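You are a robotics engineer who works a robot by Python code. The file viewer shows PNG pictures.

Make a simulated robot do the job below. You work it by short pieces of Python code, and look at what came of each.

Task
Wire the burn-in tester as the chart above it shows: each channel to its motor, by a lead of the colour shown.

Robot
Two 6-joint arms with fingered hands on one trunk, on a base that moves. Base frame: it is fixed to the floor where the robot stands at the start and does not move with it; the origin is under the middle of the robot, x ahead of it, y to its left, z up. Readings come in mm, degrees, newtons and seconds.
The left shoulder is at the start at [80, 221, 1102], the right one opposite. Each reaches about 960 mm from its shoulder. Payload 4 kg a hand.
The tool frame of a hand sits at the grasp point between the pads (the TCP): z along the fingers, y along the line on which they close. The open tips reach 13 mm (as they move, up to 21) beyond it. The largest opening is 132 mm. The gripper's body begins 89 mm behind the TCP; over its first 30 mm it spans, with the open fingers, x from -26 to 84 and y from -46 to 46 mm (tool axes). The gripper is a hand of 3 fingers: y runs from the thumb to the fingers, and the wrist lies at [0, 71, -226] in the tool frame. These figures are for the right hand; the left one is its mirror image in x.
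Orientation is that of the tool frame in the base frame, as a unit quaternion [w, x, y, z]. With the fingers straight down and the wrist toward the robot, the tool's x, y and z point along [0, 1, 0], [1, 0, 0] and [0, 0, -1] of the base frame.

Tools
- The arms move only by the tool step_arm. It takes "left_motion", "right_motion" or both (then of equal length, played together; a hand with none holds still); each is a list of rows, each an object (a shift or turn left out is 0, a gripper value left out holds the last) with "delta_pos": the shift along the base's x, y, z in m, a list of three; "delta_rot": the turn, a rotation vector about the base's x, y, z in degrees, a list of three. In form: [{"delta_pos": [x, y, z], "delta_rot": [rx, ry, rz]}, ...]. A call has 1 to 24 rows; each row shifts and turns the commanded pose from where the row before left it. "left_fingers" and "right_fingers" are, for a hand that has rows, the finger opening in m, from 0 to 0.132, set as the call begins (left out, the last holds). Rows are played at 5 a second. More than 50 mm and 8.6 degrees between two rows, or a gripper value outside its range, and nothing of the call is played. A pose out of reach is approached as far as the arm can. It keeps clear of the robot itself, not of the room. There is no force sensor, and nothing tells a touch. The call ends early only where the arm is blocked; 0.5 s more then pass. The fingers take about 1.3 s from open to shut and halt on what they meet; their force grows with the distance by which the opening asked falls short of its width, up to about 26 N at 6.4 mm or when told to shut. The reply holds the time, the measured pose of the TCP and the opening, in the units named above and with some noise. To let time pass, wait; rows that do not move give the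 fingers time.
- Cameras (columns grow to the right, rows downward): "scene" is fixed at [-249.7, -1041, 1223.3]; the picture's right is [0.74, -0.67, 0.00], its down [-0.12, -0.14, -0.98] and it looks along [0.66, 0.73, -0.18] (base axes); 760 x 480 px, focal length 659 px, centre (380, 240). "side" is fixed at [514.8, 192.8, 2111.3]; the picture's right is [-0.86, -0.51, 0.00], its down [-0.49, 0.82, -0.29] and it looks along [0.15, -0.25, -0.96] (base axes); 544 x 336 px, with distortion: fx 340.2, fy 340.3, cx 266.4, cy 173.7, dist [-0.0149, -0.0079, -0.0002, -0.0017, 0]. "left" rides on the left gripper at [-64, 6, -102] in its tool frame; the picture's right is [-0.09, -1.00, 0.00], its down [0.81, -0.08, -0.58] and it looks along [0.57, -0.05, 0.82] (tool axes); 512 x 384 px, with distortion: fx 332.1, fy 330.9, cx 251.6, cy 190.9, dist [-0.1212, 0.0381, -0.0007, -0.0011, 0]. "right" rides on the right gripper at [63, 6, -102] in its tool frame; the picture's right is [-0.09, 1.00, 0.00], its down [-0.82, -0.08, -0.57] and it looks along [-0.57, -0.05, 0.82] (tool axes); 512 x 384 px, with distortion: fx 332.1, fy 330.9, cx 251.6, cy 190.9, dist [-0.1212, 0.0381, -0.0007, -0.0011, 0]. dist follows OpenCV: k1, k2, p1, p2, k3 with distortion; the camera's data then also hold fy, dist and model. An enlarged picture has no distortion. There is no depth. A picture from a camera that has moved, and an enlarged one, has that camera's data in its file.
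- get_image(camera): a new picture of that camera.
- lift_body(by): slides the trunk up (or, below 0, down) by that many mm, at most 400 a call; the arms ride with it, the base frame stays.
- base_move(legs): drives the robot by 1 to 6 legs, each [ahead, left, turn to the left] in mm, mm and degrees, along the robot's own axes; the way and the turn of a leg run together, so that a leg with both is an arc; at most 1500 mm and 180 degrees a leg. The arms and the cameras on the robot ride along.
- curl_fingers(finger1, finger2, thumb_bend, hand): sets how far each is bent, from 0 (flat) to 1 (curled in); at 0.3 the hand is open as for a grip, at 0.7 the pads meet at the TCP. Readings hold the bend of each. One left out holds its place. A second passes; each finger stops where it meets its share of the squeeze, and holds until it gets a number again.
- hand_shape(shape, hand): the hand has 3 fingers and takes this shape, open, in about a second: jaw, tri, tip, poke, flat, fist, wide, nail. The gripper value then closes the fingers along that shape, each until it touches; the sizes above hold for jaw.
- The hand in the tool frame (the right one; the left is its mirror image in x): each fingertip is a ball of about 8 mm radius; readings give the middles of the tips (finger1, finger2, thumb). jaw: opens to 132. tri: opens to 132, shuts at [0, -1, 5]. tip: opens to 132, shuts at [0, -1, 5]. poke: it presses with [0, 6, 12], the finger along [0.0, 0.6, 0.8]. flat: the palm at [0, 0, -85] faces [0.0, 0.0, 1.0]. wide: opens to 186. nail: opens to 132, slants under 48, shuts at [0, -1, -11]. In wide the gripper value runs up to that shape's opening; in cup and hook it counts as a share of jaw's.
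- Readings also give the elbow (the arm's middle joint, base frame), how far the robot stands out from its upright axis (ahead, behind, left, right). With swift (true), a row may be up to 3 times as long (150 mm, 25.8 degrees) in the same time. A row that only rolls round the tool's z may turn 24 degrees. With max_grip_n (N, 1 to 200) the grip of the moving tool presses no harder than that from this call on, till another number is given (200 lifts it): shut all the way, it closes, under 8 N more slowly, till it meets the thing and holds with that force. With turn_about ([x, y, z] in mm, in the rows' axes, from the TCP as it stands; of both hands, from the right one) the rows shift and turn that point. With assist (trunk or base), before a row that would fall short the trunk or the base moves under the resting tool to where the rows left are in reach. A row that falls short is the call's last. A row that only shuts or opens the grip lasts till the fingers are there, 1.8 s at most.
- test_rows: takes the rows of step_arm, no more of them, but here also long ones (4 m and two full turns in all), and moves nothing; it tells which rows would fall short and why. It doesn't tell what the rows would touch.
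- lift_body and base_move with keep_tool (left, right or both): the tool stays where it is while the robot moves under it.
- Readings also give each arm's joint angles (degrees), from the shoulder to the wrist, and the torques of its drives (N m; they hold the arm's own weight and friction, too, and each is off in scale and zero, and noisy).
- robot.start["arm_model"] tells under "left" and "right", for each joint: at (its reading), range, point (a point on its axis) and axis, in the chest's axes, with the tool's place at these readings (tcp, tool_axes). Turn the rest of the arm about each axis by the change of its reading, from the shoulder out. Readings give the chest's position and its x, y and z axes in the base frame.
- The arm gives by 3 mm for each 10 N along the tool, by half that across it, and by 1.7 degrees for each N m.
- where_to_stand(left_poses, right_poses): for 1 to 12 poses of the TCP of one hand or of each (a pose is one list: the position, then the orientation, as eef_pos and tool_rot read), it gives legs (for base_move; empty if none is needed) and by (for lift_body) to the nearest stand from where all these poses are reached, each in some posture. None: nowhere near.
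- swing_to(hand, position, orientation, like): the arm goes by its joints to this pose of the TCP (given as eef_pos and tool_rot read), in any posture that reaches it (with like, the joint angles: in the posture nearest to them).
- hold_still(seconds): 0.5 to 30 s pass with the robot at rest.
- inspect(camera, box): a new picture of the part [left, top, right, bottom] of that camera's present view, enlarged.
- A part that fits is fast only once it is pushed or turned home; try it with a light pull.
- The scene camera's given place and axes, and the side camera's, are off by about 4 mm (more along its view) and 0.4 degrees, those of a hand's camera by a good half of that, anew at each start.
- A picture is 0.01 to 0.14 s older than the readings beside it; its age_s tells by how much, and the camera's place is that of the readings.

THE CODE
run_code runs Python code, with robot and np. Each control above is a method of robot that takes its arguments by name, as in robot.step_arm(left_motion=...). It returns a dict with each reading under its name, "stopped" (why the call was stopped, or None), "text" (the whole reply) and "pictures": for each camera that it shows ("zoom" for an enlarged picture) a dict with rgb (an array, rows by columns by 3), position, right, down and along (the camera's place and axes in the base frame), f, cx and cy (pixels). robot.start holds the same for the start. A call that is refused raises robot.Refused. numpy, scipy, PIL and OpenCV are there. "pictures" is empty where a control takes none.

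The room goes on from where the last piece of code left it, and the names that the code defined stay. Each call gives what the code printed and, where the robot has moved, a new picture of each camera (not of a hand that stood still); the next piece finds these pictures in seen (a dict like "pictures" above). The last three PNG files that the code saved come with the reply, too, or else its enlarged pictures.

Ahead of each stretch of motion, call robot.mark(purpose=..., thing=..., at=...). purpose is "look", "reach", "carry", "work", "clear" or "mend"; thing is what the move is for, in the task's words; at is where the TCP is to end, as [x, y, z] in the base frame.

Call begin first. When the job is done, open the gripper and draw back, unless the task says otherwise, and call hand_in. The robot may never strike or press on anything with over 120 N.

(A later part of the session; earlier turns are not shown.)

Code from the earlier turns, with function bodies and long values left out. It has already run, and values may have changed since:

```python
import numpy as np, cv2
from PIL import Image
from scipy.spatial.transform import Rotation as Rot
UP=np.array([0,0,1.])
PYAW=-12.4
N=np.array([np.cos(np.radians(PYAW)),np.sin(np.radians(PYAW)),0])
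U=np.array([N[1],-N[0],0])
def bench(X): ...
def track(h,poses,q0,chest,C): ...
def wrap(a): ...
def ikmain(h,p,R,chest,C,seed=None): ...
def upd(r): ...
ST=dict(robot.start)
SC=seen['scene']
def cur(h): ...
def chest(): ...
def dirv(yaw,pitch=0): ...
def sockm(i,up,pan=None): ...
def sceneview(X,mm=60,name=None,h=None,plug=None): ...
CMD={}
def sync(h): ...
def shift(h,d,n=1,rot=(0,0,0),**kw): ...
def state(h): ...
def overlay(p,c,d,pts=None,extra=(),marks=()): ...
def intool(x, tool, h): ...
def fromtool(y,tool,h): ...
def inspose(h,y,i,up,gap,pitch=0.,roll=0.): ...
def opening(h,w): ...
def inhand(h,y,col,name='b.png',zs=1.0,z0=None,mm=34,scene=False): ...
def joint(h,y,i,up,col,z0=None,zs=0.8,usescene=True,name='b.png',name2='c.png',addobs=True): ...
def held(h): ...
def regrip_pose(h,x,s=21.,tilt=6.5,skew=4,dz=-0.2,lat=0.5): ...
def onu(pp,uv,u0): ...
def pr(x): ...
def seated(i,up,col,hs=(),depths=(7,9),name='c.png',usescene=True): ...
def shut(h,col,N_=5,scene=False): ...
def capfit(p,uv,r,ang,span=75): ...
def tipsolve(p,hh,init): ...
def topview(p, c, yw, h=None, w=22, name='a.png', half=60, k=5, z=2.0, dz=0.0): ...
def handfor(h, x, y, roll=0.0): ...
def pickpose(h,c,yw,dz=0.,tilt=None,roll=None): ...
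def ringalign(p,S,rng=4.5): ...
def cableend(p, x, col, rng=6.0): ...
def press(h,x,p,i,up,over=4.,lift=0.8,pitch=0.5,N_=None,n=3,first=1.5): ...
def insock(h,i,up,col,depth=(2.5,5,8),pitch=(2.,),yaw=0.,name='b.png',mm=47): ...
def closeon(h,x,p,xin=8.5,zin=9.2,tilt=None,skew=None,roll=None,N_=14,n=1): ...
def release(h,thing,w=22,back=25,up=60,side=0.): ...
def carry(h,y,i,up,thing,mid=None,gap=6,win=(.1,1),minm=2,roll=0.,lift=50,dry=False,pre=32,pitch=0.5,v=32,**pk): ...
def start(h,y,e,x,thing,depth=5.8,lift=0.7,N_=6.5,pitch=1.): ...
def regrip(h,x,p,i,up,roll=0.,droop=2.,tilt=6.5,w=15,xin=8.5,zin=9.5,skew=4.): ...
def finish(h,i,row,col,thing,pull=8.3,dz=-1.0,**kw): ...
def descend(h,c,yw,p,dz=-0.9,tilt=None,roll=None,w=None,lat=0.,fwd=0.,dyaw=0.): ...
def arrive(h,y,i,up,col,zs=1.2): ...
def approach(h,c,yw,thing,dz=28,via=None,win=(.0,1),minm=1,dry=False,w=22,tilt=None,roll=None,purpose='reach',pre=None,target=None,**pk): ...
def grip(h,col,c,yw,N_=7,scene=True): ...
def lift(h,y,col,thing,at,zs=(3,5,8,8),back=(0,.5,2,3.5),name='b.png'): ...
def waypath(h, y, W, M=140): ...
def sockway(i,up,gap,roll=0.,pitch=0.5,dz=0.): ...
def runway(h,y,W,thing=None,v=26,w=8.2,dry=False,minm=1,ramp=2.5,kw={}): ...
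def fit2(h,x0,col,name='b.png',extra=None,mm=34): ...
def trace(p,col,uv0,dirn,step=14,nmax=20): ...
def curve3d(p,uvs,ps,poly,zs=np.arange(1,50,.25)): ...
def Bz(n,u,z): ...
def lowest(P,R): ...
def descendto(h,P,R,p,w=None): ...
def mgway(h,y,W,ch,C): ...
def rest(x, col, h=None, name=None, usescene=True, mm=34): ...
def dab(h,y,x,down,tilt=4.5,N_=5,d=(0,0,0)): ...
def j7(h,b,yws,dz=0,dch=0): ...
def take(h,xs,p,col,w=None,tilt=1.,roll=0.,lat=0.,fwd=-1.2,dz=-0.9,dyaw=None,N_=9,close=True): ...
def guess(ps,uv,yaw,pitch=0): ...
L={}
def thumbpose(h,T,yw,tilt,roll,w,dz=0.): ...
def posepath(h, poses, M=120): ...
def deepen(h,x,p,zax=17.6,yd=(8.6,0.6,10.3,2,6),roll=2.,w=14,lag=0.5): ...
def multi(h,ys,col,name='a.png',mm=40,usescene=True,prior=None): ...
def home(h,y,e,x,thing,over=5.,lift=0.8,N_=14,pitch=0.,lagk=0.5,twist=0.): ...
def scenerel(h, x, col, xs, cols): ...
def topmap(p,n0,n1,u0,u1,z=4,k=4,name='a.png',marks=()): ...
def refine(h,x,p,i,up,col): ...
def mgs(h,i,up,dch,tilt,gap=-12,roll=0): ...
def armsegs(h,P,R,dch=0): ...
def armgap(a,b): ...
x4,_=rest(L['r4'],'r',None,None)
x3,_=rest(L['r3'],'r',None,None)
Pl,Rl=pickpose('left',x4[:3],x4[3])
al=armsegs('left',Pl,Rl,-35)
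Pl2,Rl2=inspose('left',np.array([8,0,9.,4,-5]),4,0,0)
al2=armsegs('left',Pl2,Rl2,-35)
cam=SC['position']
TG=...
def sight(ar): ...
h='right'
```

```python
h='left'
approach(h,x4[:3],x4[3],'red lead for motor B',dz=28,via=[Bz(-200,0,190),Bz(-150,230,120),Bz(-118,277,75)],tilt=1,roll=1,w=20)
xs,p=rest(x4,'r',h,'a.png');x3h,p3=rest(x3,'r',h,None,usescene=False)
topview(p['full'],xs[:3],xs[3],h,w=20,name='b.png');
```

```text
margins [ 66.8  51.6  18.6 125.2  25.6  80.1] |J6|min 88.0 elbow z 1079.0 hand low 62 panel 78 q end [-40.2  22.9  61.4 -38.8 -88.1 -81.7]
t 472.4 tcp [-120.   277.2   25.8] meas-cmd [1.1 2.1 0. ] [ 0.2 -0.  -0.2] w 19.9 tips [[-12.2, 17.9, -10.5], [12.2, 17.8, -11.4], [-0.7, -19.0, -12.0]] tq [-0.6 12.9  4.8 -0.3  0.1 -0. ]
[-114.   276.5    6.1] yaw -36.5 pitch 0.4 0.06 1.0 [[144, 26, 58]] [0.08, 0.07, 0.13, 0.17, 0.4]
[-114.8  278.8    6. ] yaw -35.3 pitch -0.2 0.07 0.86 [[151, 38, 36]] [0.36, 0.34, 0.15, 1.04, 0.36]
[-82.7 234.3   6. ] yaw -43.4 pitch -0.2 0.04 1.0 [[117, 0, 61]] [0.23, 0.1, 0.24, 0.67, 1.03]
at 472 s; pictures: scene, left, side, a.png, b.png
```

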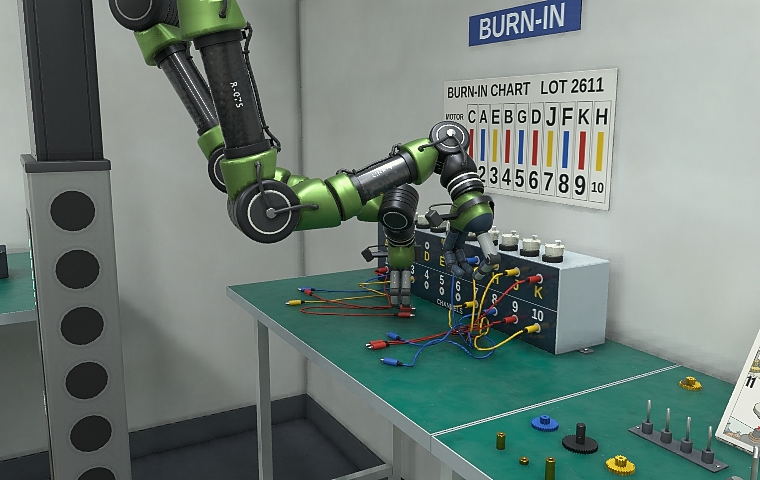

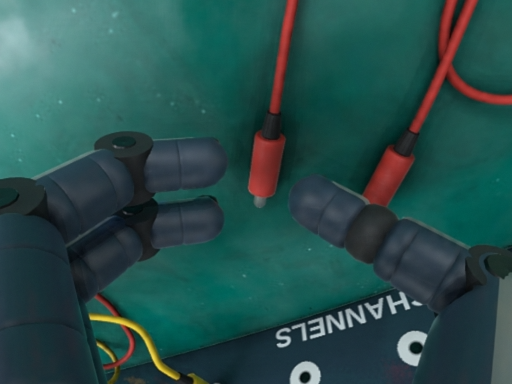

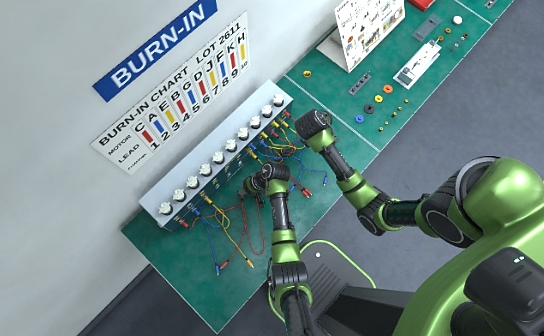

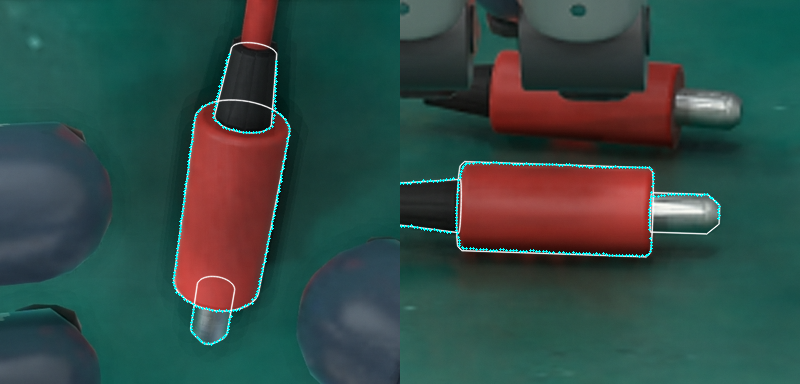

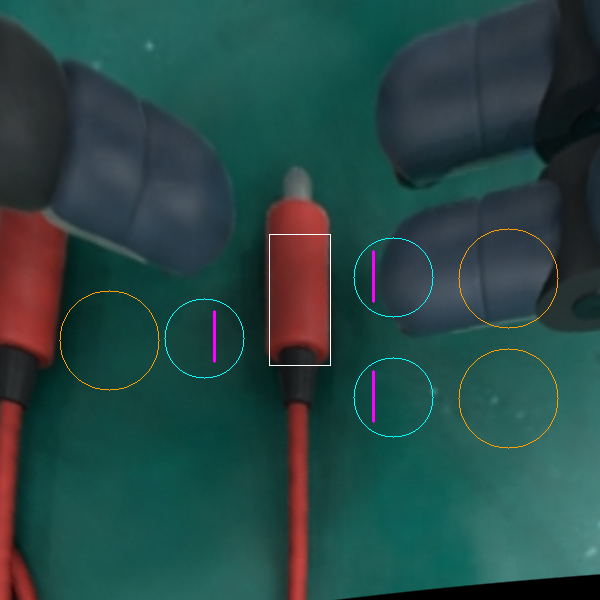

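```python
y,x,p=take(h,xs,p,'r',w=20,tilt=1,roll=1,dz=-1,fwd=-1,N_=7)
x3h,p3=rest(x3h,'r',h,'b.png')
```

```text
margins [ 66.9  88.5  53.9 124.6  27.9  88.8] |J6|min 82.0 elbow z 1124.0 hand low 33 panel 75 q end [-39.7  23.3  55.9 -39.4 -81.6 -81.4]
t 474.0 tcp [-119.8  269.2   -1.9] meas-cmd [ 1.  -2.5  1.3] [-0.3 -0.1  0.3] w 20.6 tips [[-12.2, 17.9, -10.5], [12.2, 17.8, -11.4], [0.1, -18.2, -13.0]] tq [-1.7 11.8  4.2  0.   0.3  0.1]
[-114.3  276.1    6.1] yaw -36.5 pitch -0.5 0.06 1.0 [[136, 18, 52]] [0.11, 0.11, 0.17, 0.18, 0.47]
before [ 8.7 -1.1  8.9  1.7 -1.6]
t 475.2 tcp [-119.3  269.6   -2. ] meas-cmd [ 1.5 -2.1  1.2] [-0.4 -0.   0.3] w 4.9 tips [[-11.4, 9.4, -10.8], [11.6, 10.8, -11.1], [0.1, -11.5, -12.9]] tq [-1.2 10.8  4.4  0.1  0.1  0. ]
in hand [ 8.4  0.8  8.8  4.8 -1.5] {'med': 0.06, 'inl': 0.97, 'n': [[59, 18, 36]], 'sd': [0.41, 0.39, 0.62, 0.25, 0.67]} world [-112.8  274.8    5.9] pitch -0.5
[-82.7 234.1   6. ] yaw -43.6 pitch -0.0 0.04 1.0 [[61, 0, 61]] [0.27, 0.13, 0.21, 0.75, 0.89]
[-83.1 236.    6. ] yaw -46.2 pitch -0.0 0.09 0.93 [[46, 45, 0]] [0.44, 0.38, 0.21, 1.64, 0.78]
at 475 s; pictures: scene, left, side, c.png, a.png, b.png
```

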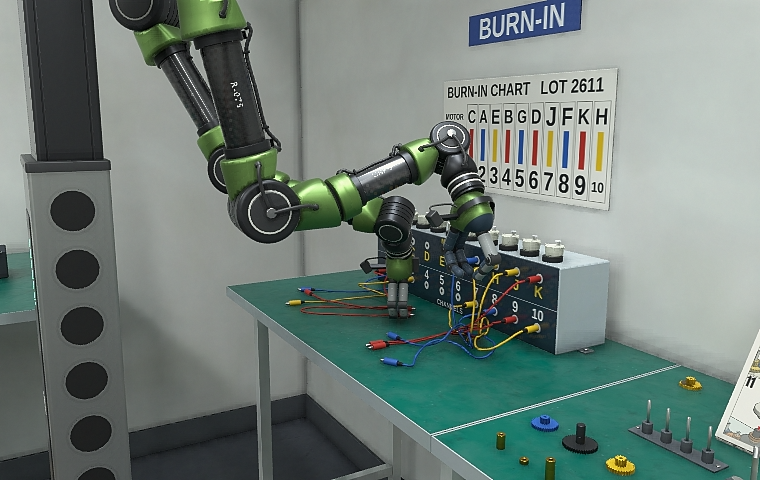

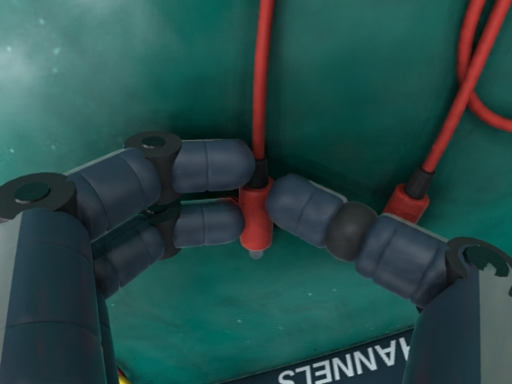

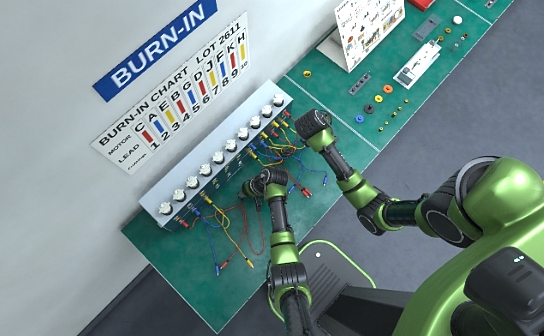

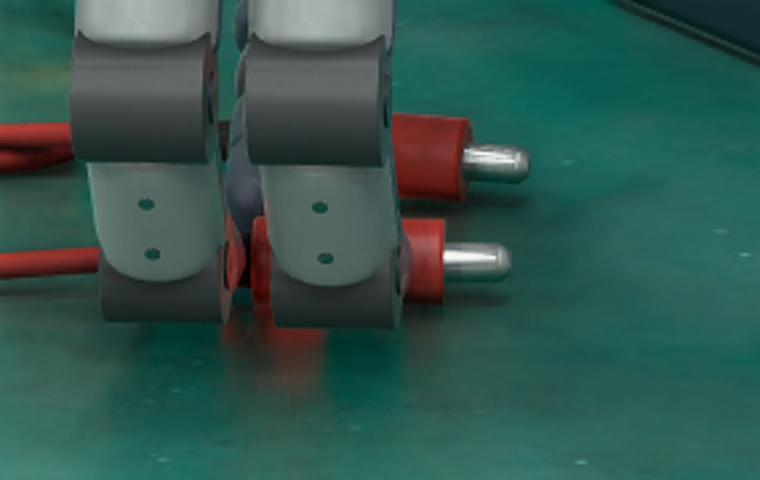

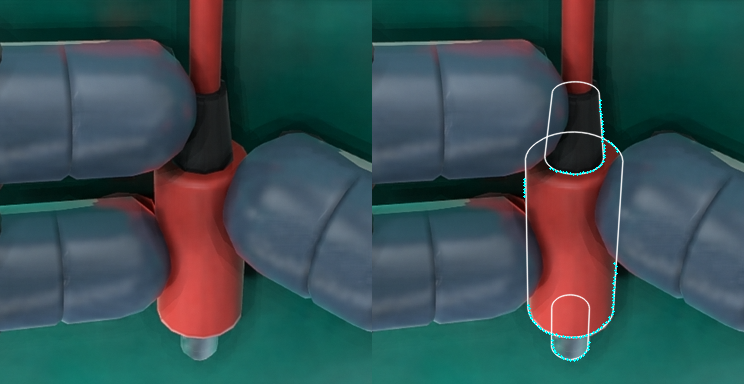

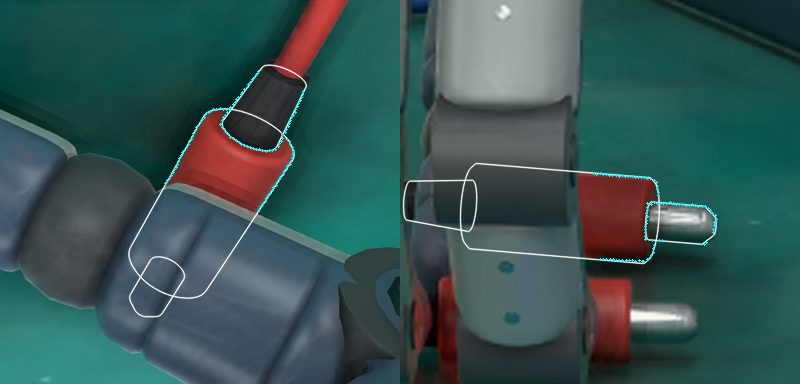

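```python
b=bench(x[:3]);print(b,wrap(x[3]-PYAW))
W=[[b[0]-0.5,b[1]-1,14,wrap(x[3]-PYAW)-1,0,1],[b[0]+6,b[1]-11,25,-38,0,1.5],[-90,243,27,-44,0,2],[-82.6,234.2,23.5,-46,0,2]]
runway(h,y,W,'red lead for motor B',v=11,ramp=2)
y,x,p=inhand(h,y,'r',name='a.png');
x3s,_=rest(x3h,'r',None,None);sceneview(x[:3]-5*UP,30,'c.png');
```

```text
[-112.8  274.8    8.6] -33.43996691093332
margins [ 66.6  84.9  55.9 122.   32.2  74.9] |J6|min 74.0 elbow z 1113.0 hand low 33 panel 35 q end [-34.5  18.9  64.9 -41.7 -73.5 -97.1]
t 477.3 tcp [-87.7 227.6  15. ] meas-cmd [ 0.5 -0.6  0.5] [-0.2  0.1  0.5] w 4.7 tips [[-11.4, 9.4, -10.8], [12.1, 10.8, -10.9], [-0.4, -10.8, -11.2]] tq [-0.8 11.9  5.  -0.3  0.3  0. ]
held True
in hand [ 8.3  0.6  8.4  4.5 -1.5] {'med': 0.07, 'inl': 0.89, 'n': [[61, 18, 28]], 'sd': [0.39, 0.48, 0.67, 0.31, 0.71]} world [-81.5 233.9  23.9] pitch -0.0
[-83.2 236.8   6.2] yaw -50.0 pitch 1.1 0.12 0.84 [[141, 46, 27]] [0.38, 0.41, 0.15, 1.18, 0.42]
at 477 s; pictures: scene, left, side, a.png, c.png
```

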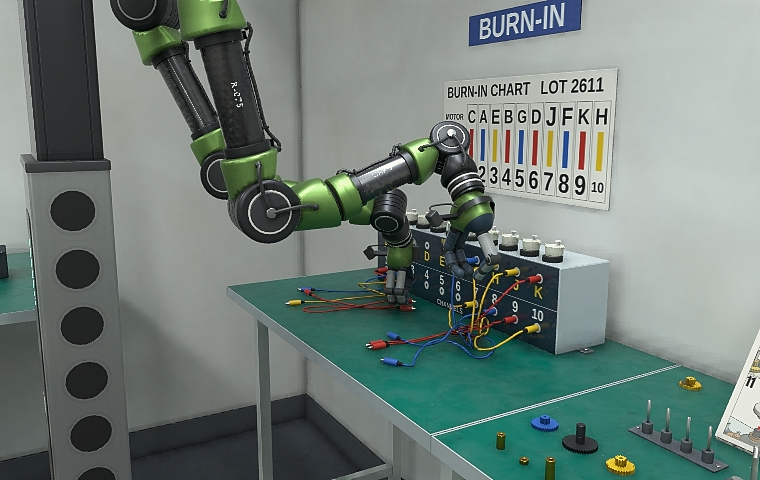

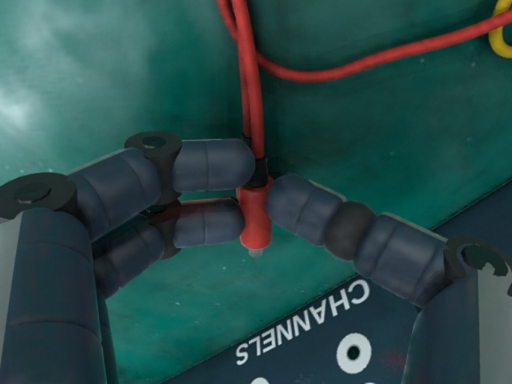

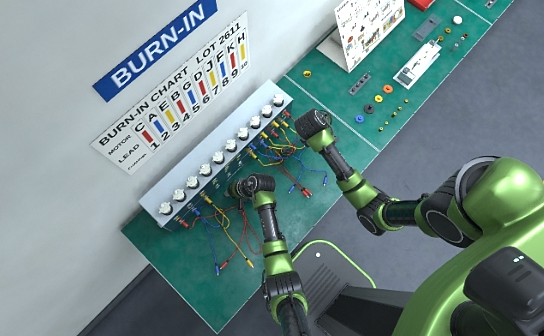

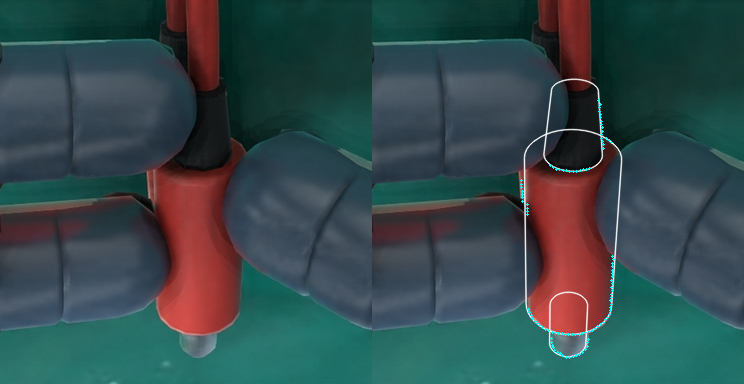

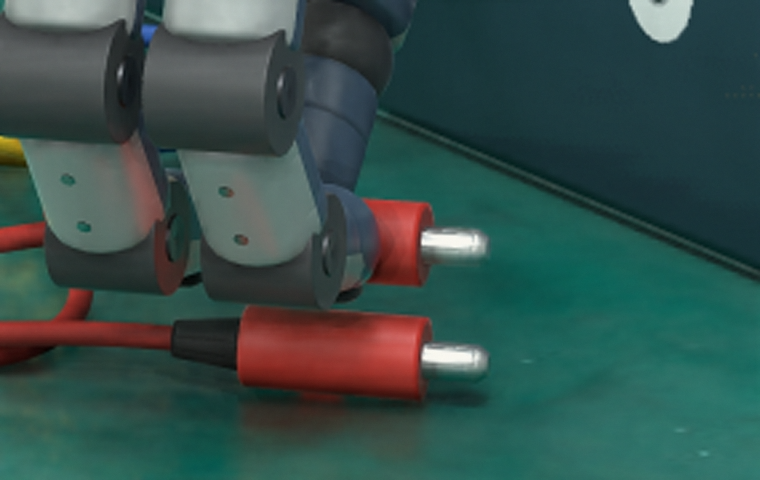

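```python
robot.mark(purpose='work',thing='red plug for motor B (seat it deeper in the fingers)',at=(cur(h)[0]-9*UP).round().tolist())
shift(h,-1.1*N+0.4*U-5.6*UP,2);state(h)
y,x,p=inhand(h,y,'r',name='a.png',zs=2);sceneview(x[:3]-5*UP,30,'c.png');
```

```text
t 478.1 tcp [-87.4 227.2   9.7] meas-cmd [ 1.9 -1.4  0.8] [-0.3 -0.1  0.5] w 4.7 tips [[-11.4, 9.4, -10.8], [12.1, 10.8, -10.9], [-0.4, -10.8, -11.2]] tq [-1.4 11.4  4.8 -0.3  0.3  0. ]
in hand [ 9.4  0.8  7.1  4.4 -0.6] {'med': 0.07, 'inl': 0.98, 'n': [[59, 19, 28]], 'sd': [0.42, 0.57, 0.75, 0.28, 0.79]} world [-82.1 233.5  17.1] pitch 1.0
at 478 s; pictures: scene, left, side, a.png, c.png
```

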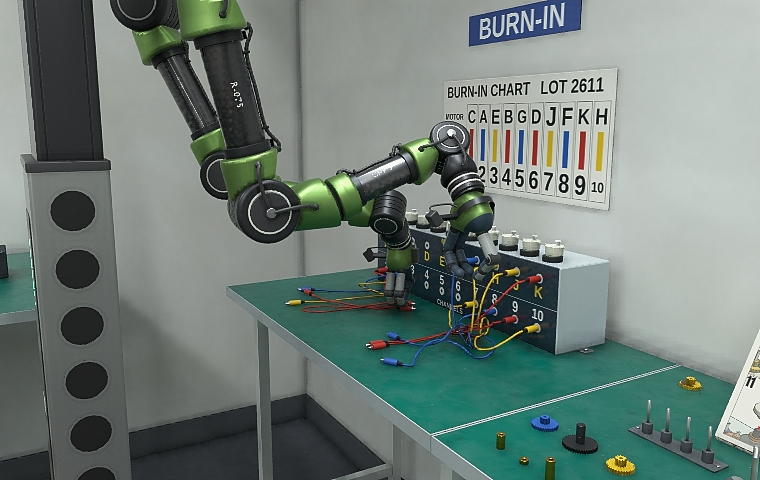

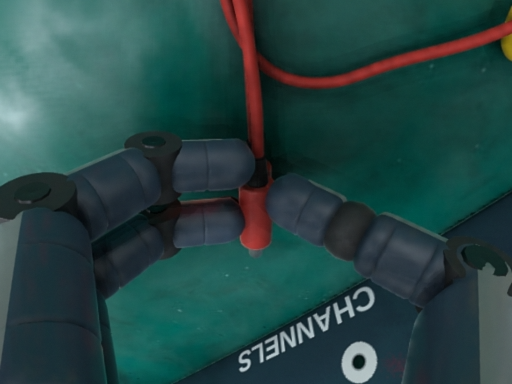

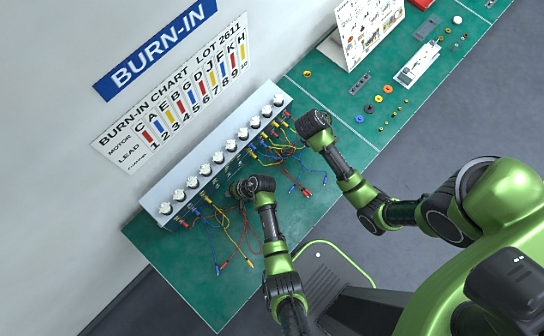

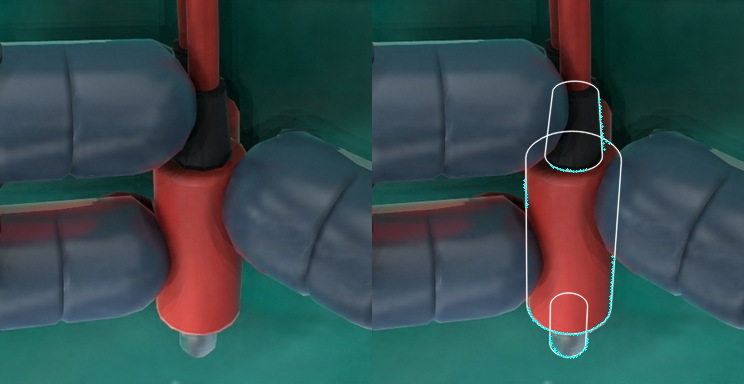

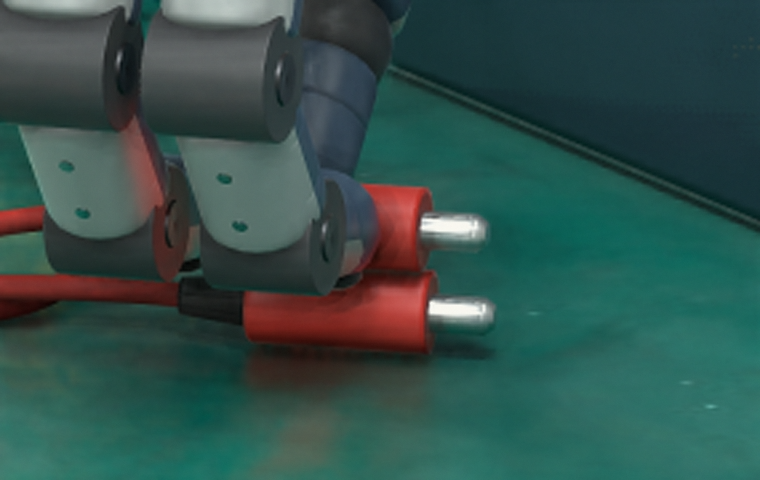

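```python
im=overlay(p,x3h[:3],dirv(x3h[3],x3h[4]));Image.fromarray(cv2.resize(np.hstack([p['rgb'][:,150:-150],im[:,150:-150]]),None,fx=2,fy=2,interpolation=cv2.INTER_CUBIC)).save('a.png')
print(intool(x3h,p['tool'],h))
```

```text
[ 9.2 -0.4 -3.9  6.7 -1.7]
at 478 s; pictures: a.png
```

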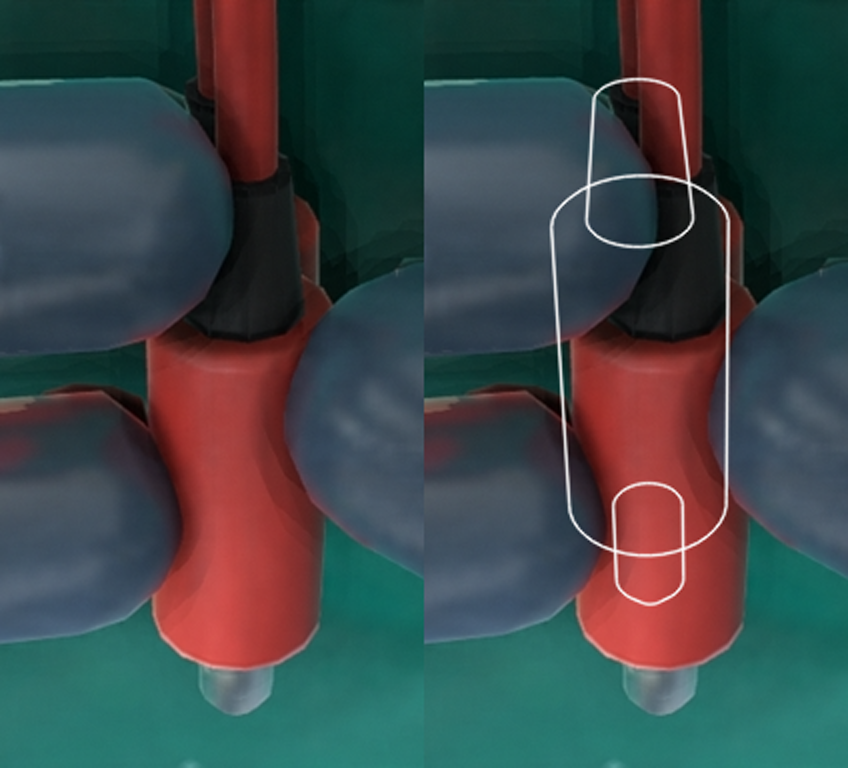

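```python
x=fromtool(np.array([8.6,0.8,8.2,4.4,-1.2]),p['tool'],h)
x2=deepen(h,x,p,zax=17.2,yd=(8.6,0.6,10.3,2.6,4.5),w=11,lag=0.7)
y,x,p=inhand(h,intool(x2,cur(h),h),'r',name='a.png',zs=5);sceneview(x[:3]-5*UP,30,'c.png');
```

```text
shift [ 0.5  0.4 -3.3] [-2.5 -1.5  1.7] target tcp z 6.3
t 479.6 tcp [-87.1 226.8   5.4] meas-cmd [ 1.7 -2.2 -0.2] [-0.1  0.1  0.3] w 11.4 tips [[-12.2, 14.1, -10.8], [12.0, 14.5, -11.0], [0.0, -15.2, -12.0]] tq [-1.3 11.1  4.9 -0.3  0.3  0.1]
in hand [ 8.4  2.  12.2 13.  -5.2] {'med': 0.11, 'inl': 0.9, 'n': [[103, 17, 54]], 'sd': [0.37, 0.47, 0.57, 0.23, 0.61]} world [-81.6 231.9  18.8] pitch -0.6
at 480 s; pictures: scene, left, side, a.png, c.png
```

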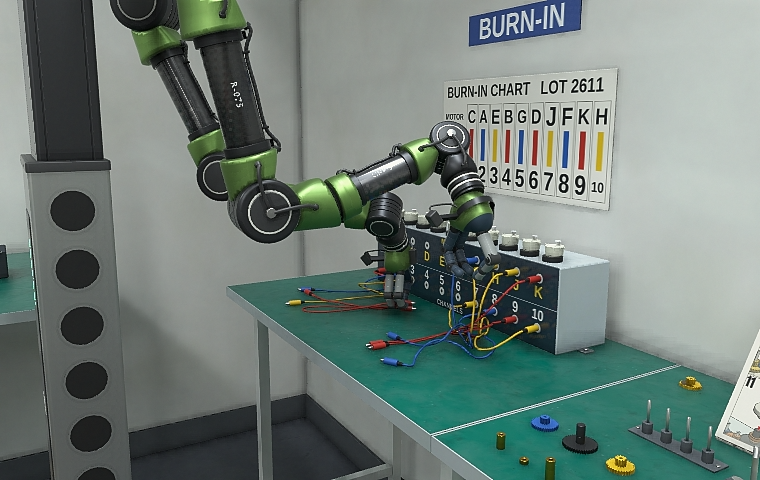

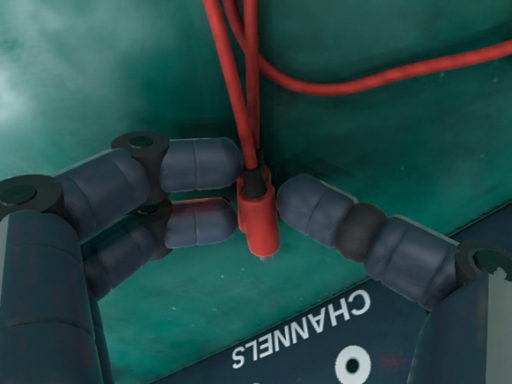

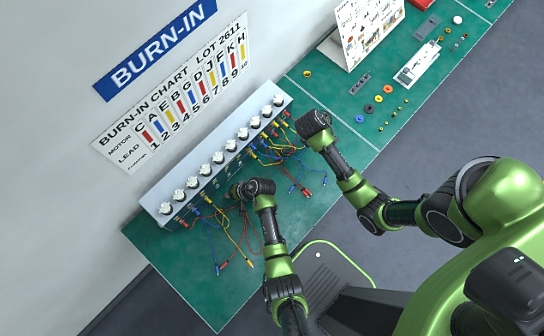

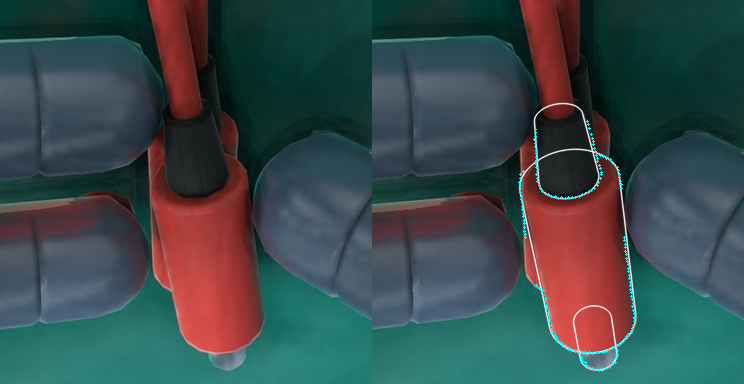

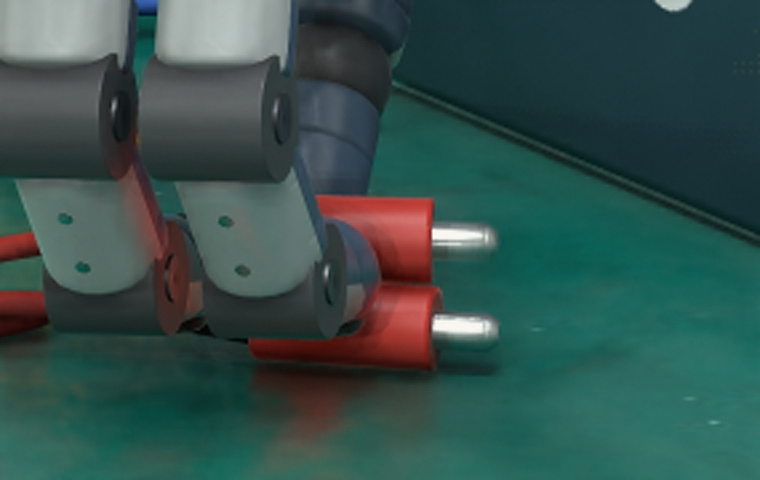

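```python
shift(h,1.0*UP,1,max_grip_n=13,**opening(h,0));state(h)
y,x,p=inhand(h,[8.4,0.8,10.6,4.5,-5],'r',name='a.png',zs=2);sceneview(x[:3]-5*UP,30,'c.png');
```

```text
t 480.4 tcp [-88.5 228.4   5.7] meas-cmd [ 0.3 -0.6 -0.9] [-0.2 -0.   0.2] w 4.2 tips [[-11.9, 9.5, -10.6], [11.4, 10.2, -9.8], [0.1, -11.6, -12.0]] tq [-1.4 11.3  5.  -0.2  0.2 -0.1]
in hand [10.7  0.8 10.4  6.9 -5.4] {'med': 0.06, 'inl': 0.91, 'n': [[67, 15, 35]], 'sd': [0.43, 0.59, 0.68, 0.29, 0.66]} world [-82.  235.8  17.2] pitch -0.9
at 481 s; pictures: scene, left, side, a.png, c.png
```

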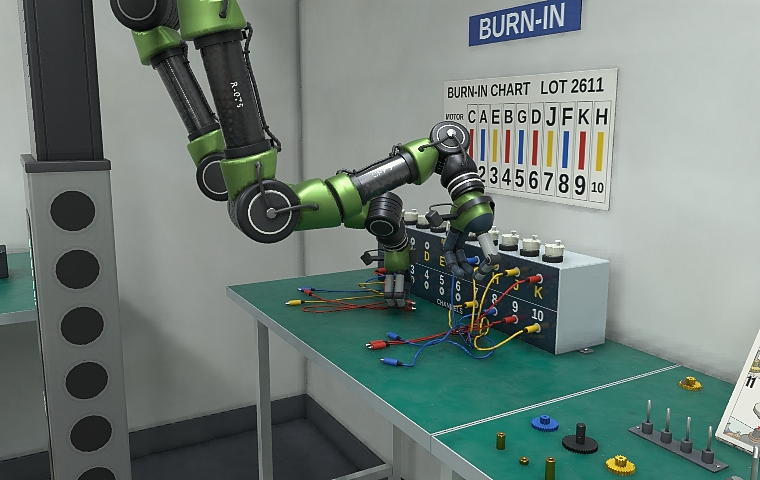

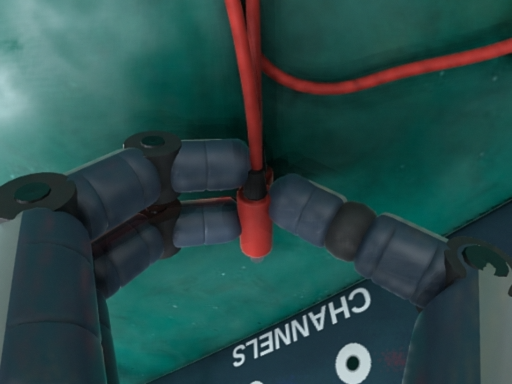

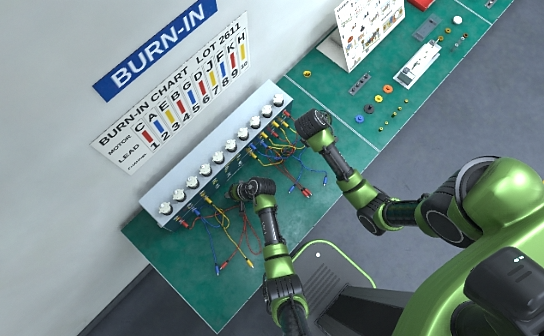

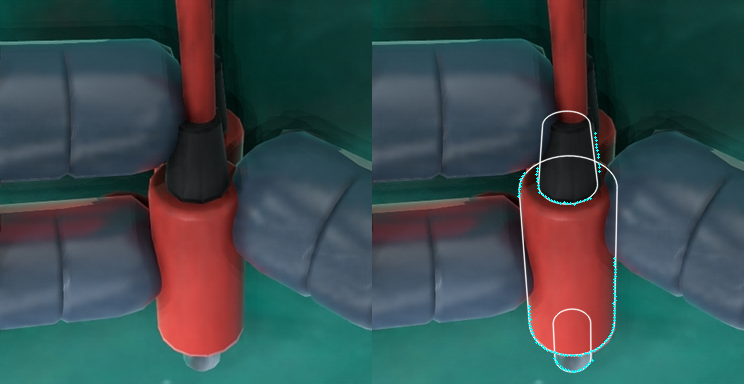

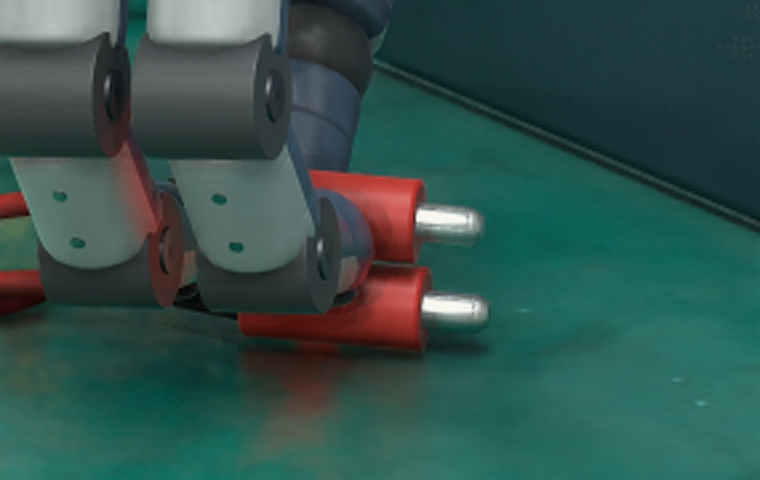

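```python
y,x,p=multi(h,[[10,0.8,11,6.5,-8],[9,0.8,12,6.5,-9],[10.7,0.8,10.4,6.9,-5.4]],'r',name='a.png',mm=34)
ft=np.array(ST[h+'_fingertips']);print(ft,[y[2]+(t[0]-y[0])*np.tan(np.radians(y[4]))+t[2] for t in ft])
```

```text
[-83.1 234.9  18.6] yaw -42.2 pitch -3.2 0.08 0.97 [[69, 13, 37], [42, 53, 0]] in hand [ 9.3  0.6 11.9  6.5 -7.7]
[[-11.9   9.5 -10.6]
 [ 11.4  10.2  -9.8]
 [  0.1 -11.6 -12. ]] [np.float64(4.216868988344993), np.float64(1.8713044506314596), np.float64(1.196835750037593)]
at 485 s; pictures: a.png
```

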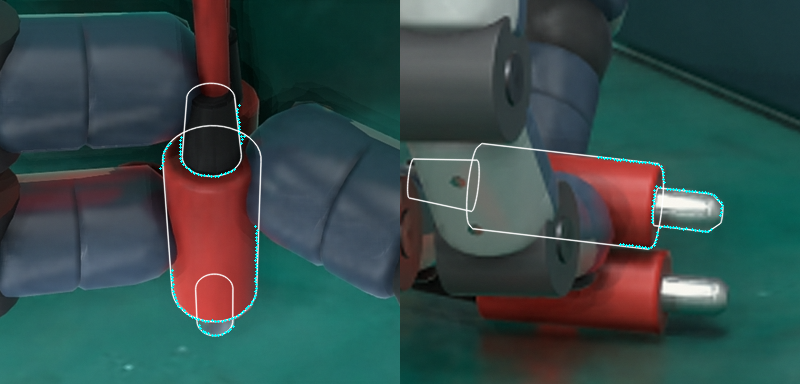

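```python
robot.mark(purpose='work',thing='red plug for motor B (seat it in the fingers)',at=(cur(h)[0]+1.5*UP).round().tolist())
x2=deepen(h,x,p,zax=18.0,yd=(8.8,0.6,10.2,4,2.5),w=9,lag=-0.6)
y,x,p=multi(h,[intool(x2,cur(h),h),[9,1.5,10.5,10,-3]],'r',name='a.png',mm=34)
```

```text
shift [-0.3  0.4  1.5] [1.6 1.  2.7] target tcp z 7.4
t 486.0 tcp [-89.2 228.5   7.2] meas-cmd [-0.1 -0.9 -0.8] [-0.1 -0.2  0.1] w 9.9 tips [[-12.0, 12.4, -10.8], [11.9, 12.6, -11.6], [-0.6, -14.9, -12.2]] tq [-1.  11.8  5.2 -0.3  0.1 -0.1]
[-81.9 235.2  19.3] yaw -37.0 pitch -3.9 0.13 0.82 [[119, 14, 52], [46, 40, 0]] in hand [ 9.3  1.1 11.8  9.2 -6.7]
at 486 s; pictures: scene, left, side, a.png
```

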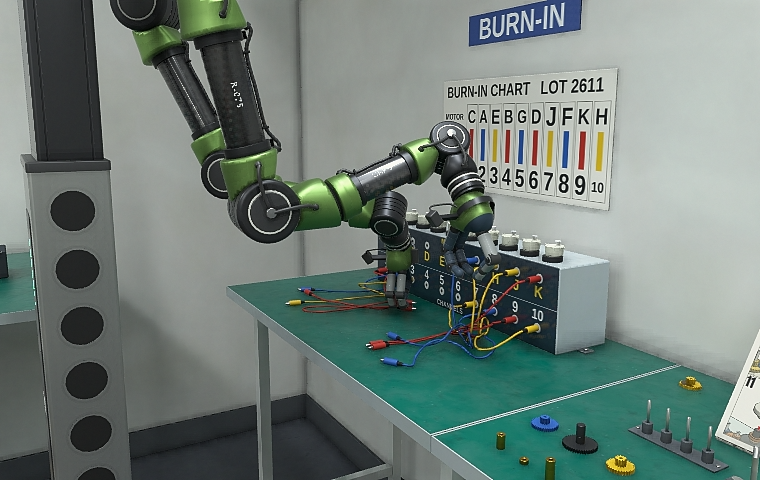

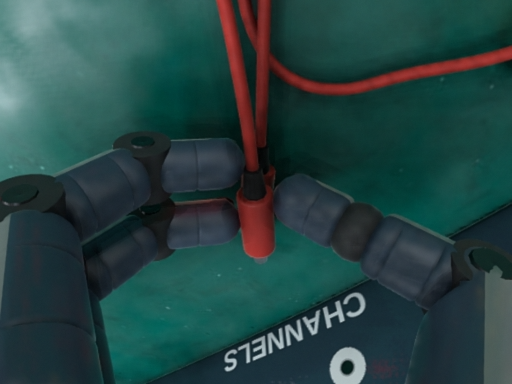

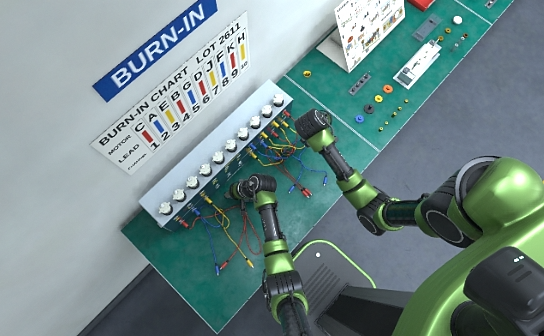

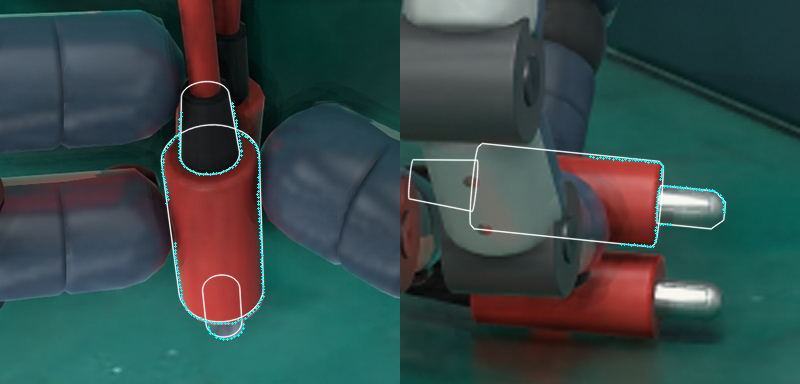

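```python
Pc,Rc=CMD[h];c_=x[:3]-p['tool'][0];Q=Rot.from_rotvec(UP*4,degrees=True)
shift(h,c_-Q.apply(c_)-0.2*UP,2,UP*4,**opening(h,12.2));state(h)
y,x,p=multi(h,[[9,1.0,10.5,8,-3],[9,1.5,10.5,12,-3],[9.3,1.1,11.8,9.2,-6.7]],'r',name='a.png',mm=34)
```

```text
t 487.1 tcp [-88.9 228.6   7.2] meas-cmd [ 0.7 -1.3 -0.6] [-0.  -0.1  0.4] w 12.5 tips [[-11.5, 13.6, -10.7], [12.5, 13.6, -11.1], [-0.7, -16.0, -12.2]] tq [-1.6 12.2  4.8 -0.4  0.1  0. ]
[-81.  234.4  17.8] yaw -30.0 pitch 1.0 0.12 0.75 [[126, 16, 55], [49, 26, 3]] in hand [ 8.6  1.8 10.4 12.1 -1.7]
at 487 s; pictures: scene, left, side, a.png
```

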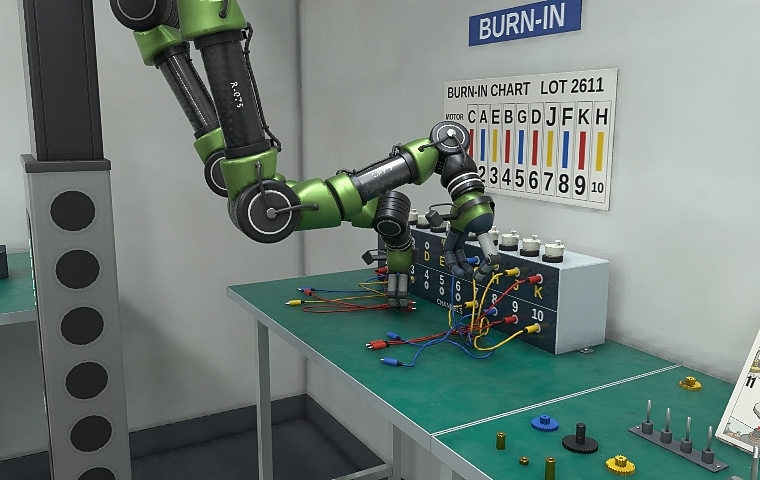

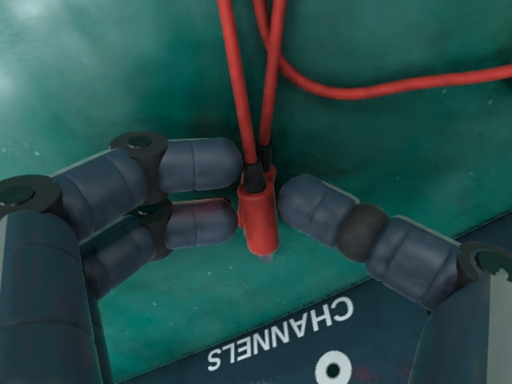

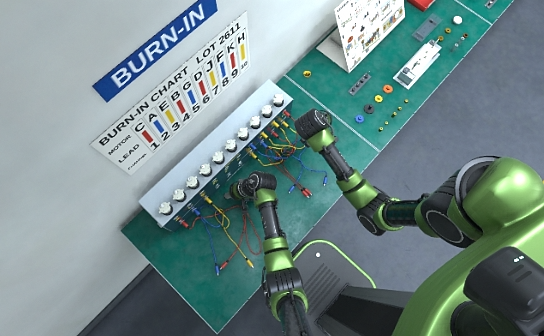

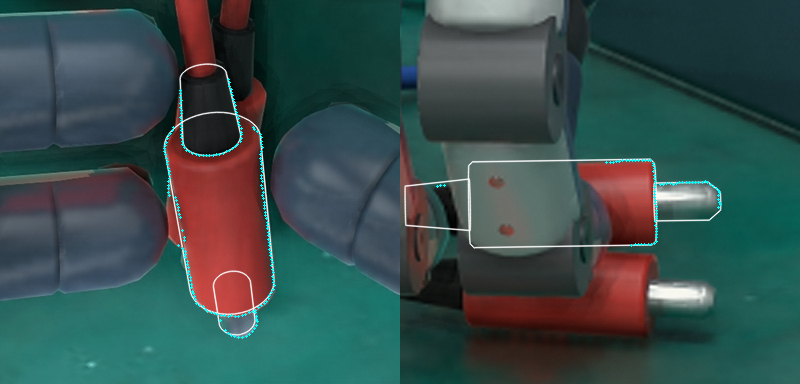

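```python
shift(h,0*UP,1,max_grip_n=13,**opening(h,0));state(h)
y,x,p=multi(h,[[9,0.8,10.4,4.5,-2],[9.3,0.6,11.2,6,-5]],'r',name='a.png',mm=34)
ft=np.array(ST[h+'_fingertips']);print([round(y[2]+(t[0]-y[0])*np.tan(np.radians(y[4]))+t[2],1) for t in ft])
```

```text
t 488.0 tcp [-88.9 228.6   7.1] meas-cmd [ 0.7 -1.3 -0.7] [-0.1  0.1  0.4] w 5.2 tips [[-12.0, 9.8, -10.3], [11.5, 10.8, -11.6], [0.1, -11.0, -11.2]] tq [-1.  12.   4.9 -0.3  0.1  0.1]
[-81.6 235.3  17.9] yaw -36.5 pitch 0.3 0.1 0.78 [[70, 14, 34], [37, 42, 0]] in hand [ 8.8  0.7 10.6  5.5 -2.2]
[np.float64(1.1), np.float64(-1.1), np.float64(-0.2)]
at 488 s; pictures: scene, left, side, a.png
```

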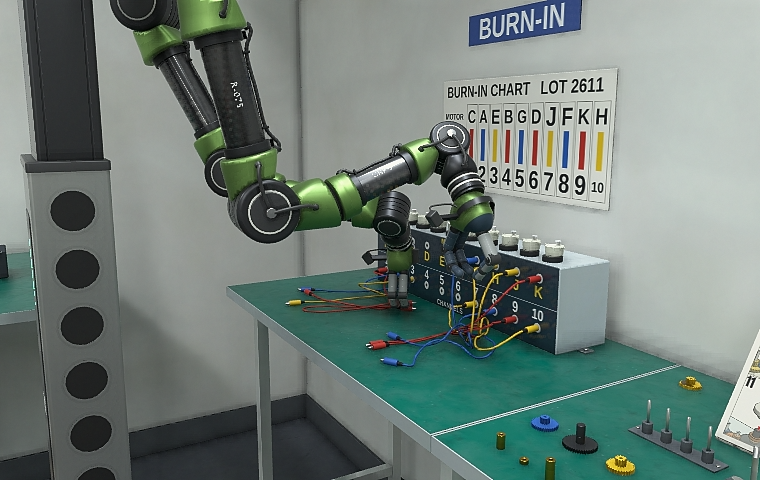

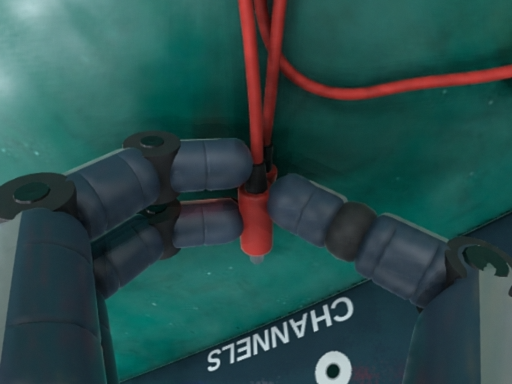

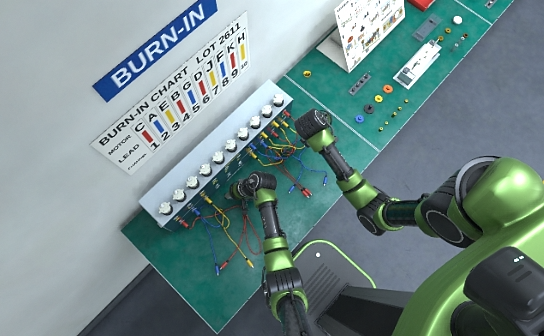

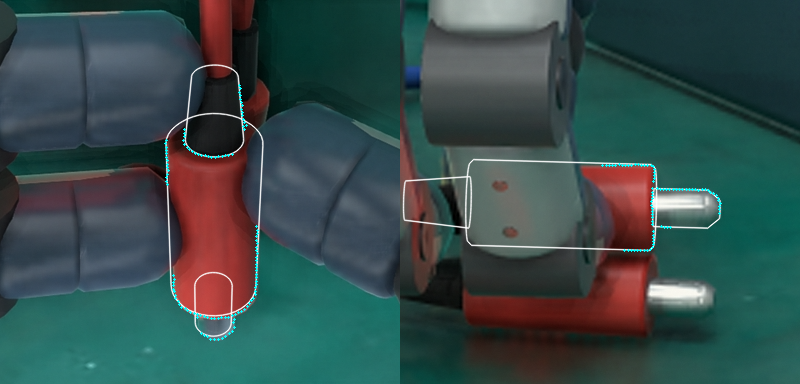

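```python
b=bench(x[:3])
W=[[b[0]-2,b[1]-1,32,-36,0,2],[-98,200,80,-24,0.5,1],[-88,110,128,-7,0.5,0],sockway(2,1,28,dz=2),sockway(2,1,6)]
runway(h,y,W,'red lead to motor B',v=24)
y,e,p,x=arrive(h,y,2,1,'r')
```

```text
margins [ 72.1  80.1  58.4 121.9   9.9  82. ] |J6|min 77.0 elbow z 1102.0 hand low 45 panel 17 q end [ -15.6   23.1   77.   -41.  -102.2  -87.1]
t 491.4 tcp [-32.8  64.  122.4] meas-cmd [ 1.8 -2.4 -0.4] [ 0.1 -0.2  0.1] w 5.0 tips [[-12.2, 9.9, -9.9], [11.5, 10.8, -11.6], [0.1, -11.0, -11.2]] tq [-1.3 13.1  5.1 -0.2  0.2  0.1]
held True
hole r 3.28 29 pose off [-0.3 -0.8 -0.4] ring [9.34, 0.21, 0.07] 96 depth by ring -2.1
hand  in hand [ 9.9  0.9  9.7  5.8 -0.1] tip-socket [-1.7 -1.8 -0.4] yaw 0.5 pitch 2.6 0.05 0.94 [[72, 19, 33]]
joint in hand [ 9.9  0.9  9.7  5.8 -0.1] tip-socket [-1.7 -1.8 -0.4] yaw 0.5 pitch 2.6 0.05 0.94 [[72, 19, 32], [0, 0, 0]]
bias [ 3.1 -1.4 -0.5]
at 491 s; pictures: scene, left, side, b.png
```

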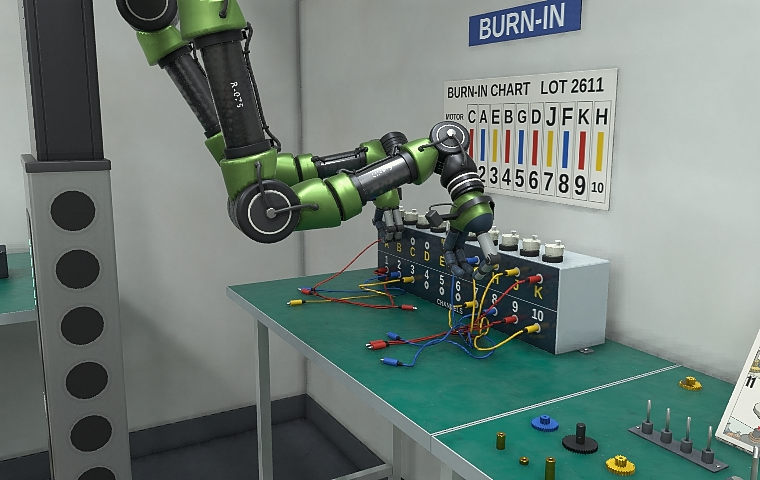

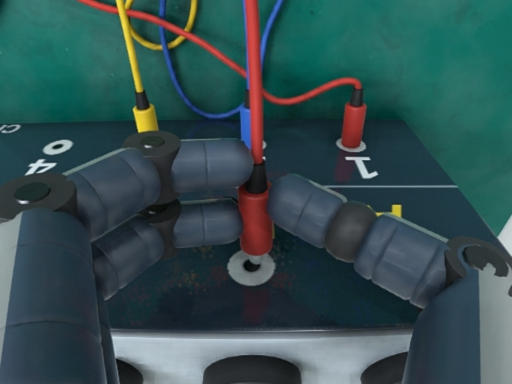

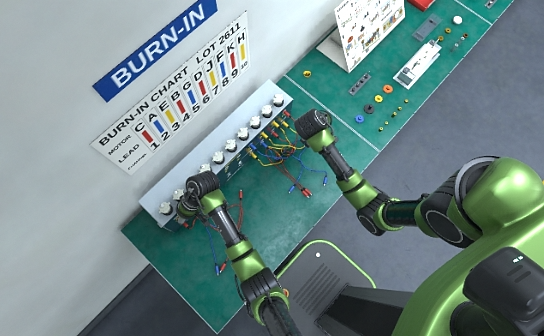

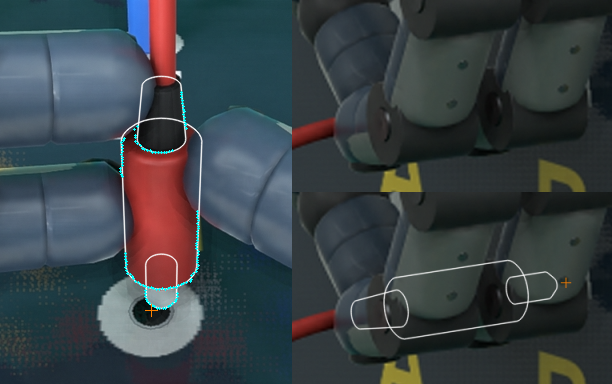

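```python
home(h,y,e,x,'red plug into motor B',over=5.5,lagk=0.3,pitch=1.)
x,e,p=insock(h,2,1,'r',depth=[5,8,9],pitch=[0,3])
```

```text
t 493.1 tcp [-20.9  67.3 123.7] meas-cmd [-3.4 -0.3 -1.1] [-0.3  0.   0.1] w 4.9 tips [[-12.2, 9.9, -9.9], [11.5, 10.8, -11.6], [0.3, -11.7, -12.6]] tq [ 0.6 17.   6.4 -0.6  2.2  0.9]
boot end [-37.9  -1.   -0.9] [1.4, 1.4] -> gap 2.6 yaw -1.5 pitch 1.3
face-socket [-0.5  0.1 -0.1] yaw -0.5 pitch 0.9 in hand [9.1 0.6 9.6 4.9 0.1] axis over tips [-0.3 -2.  -3. ] 0.07 0.97 [[45, 0, 41]] ring 12 off [-0.7 -0.5 -0.7]
at 493 s; pictures: scene, left, side, b.png
```

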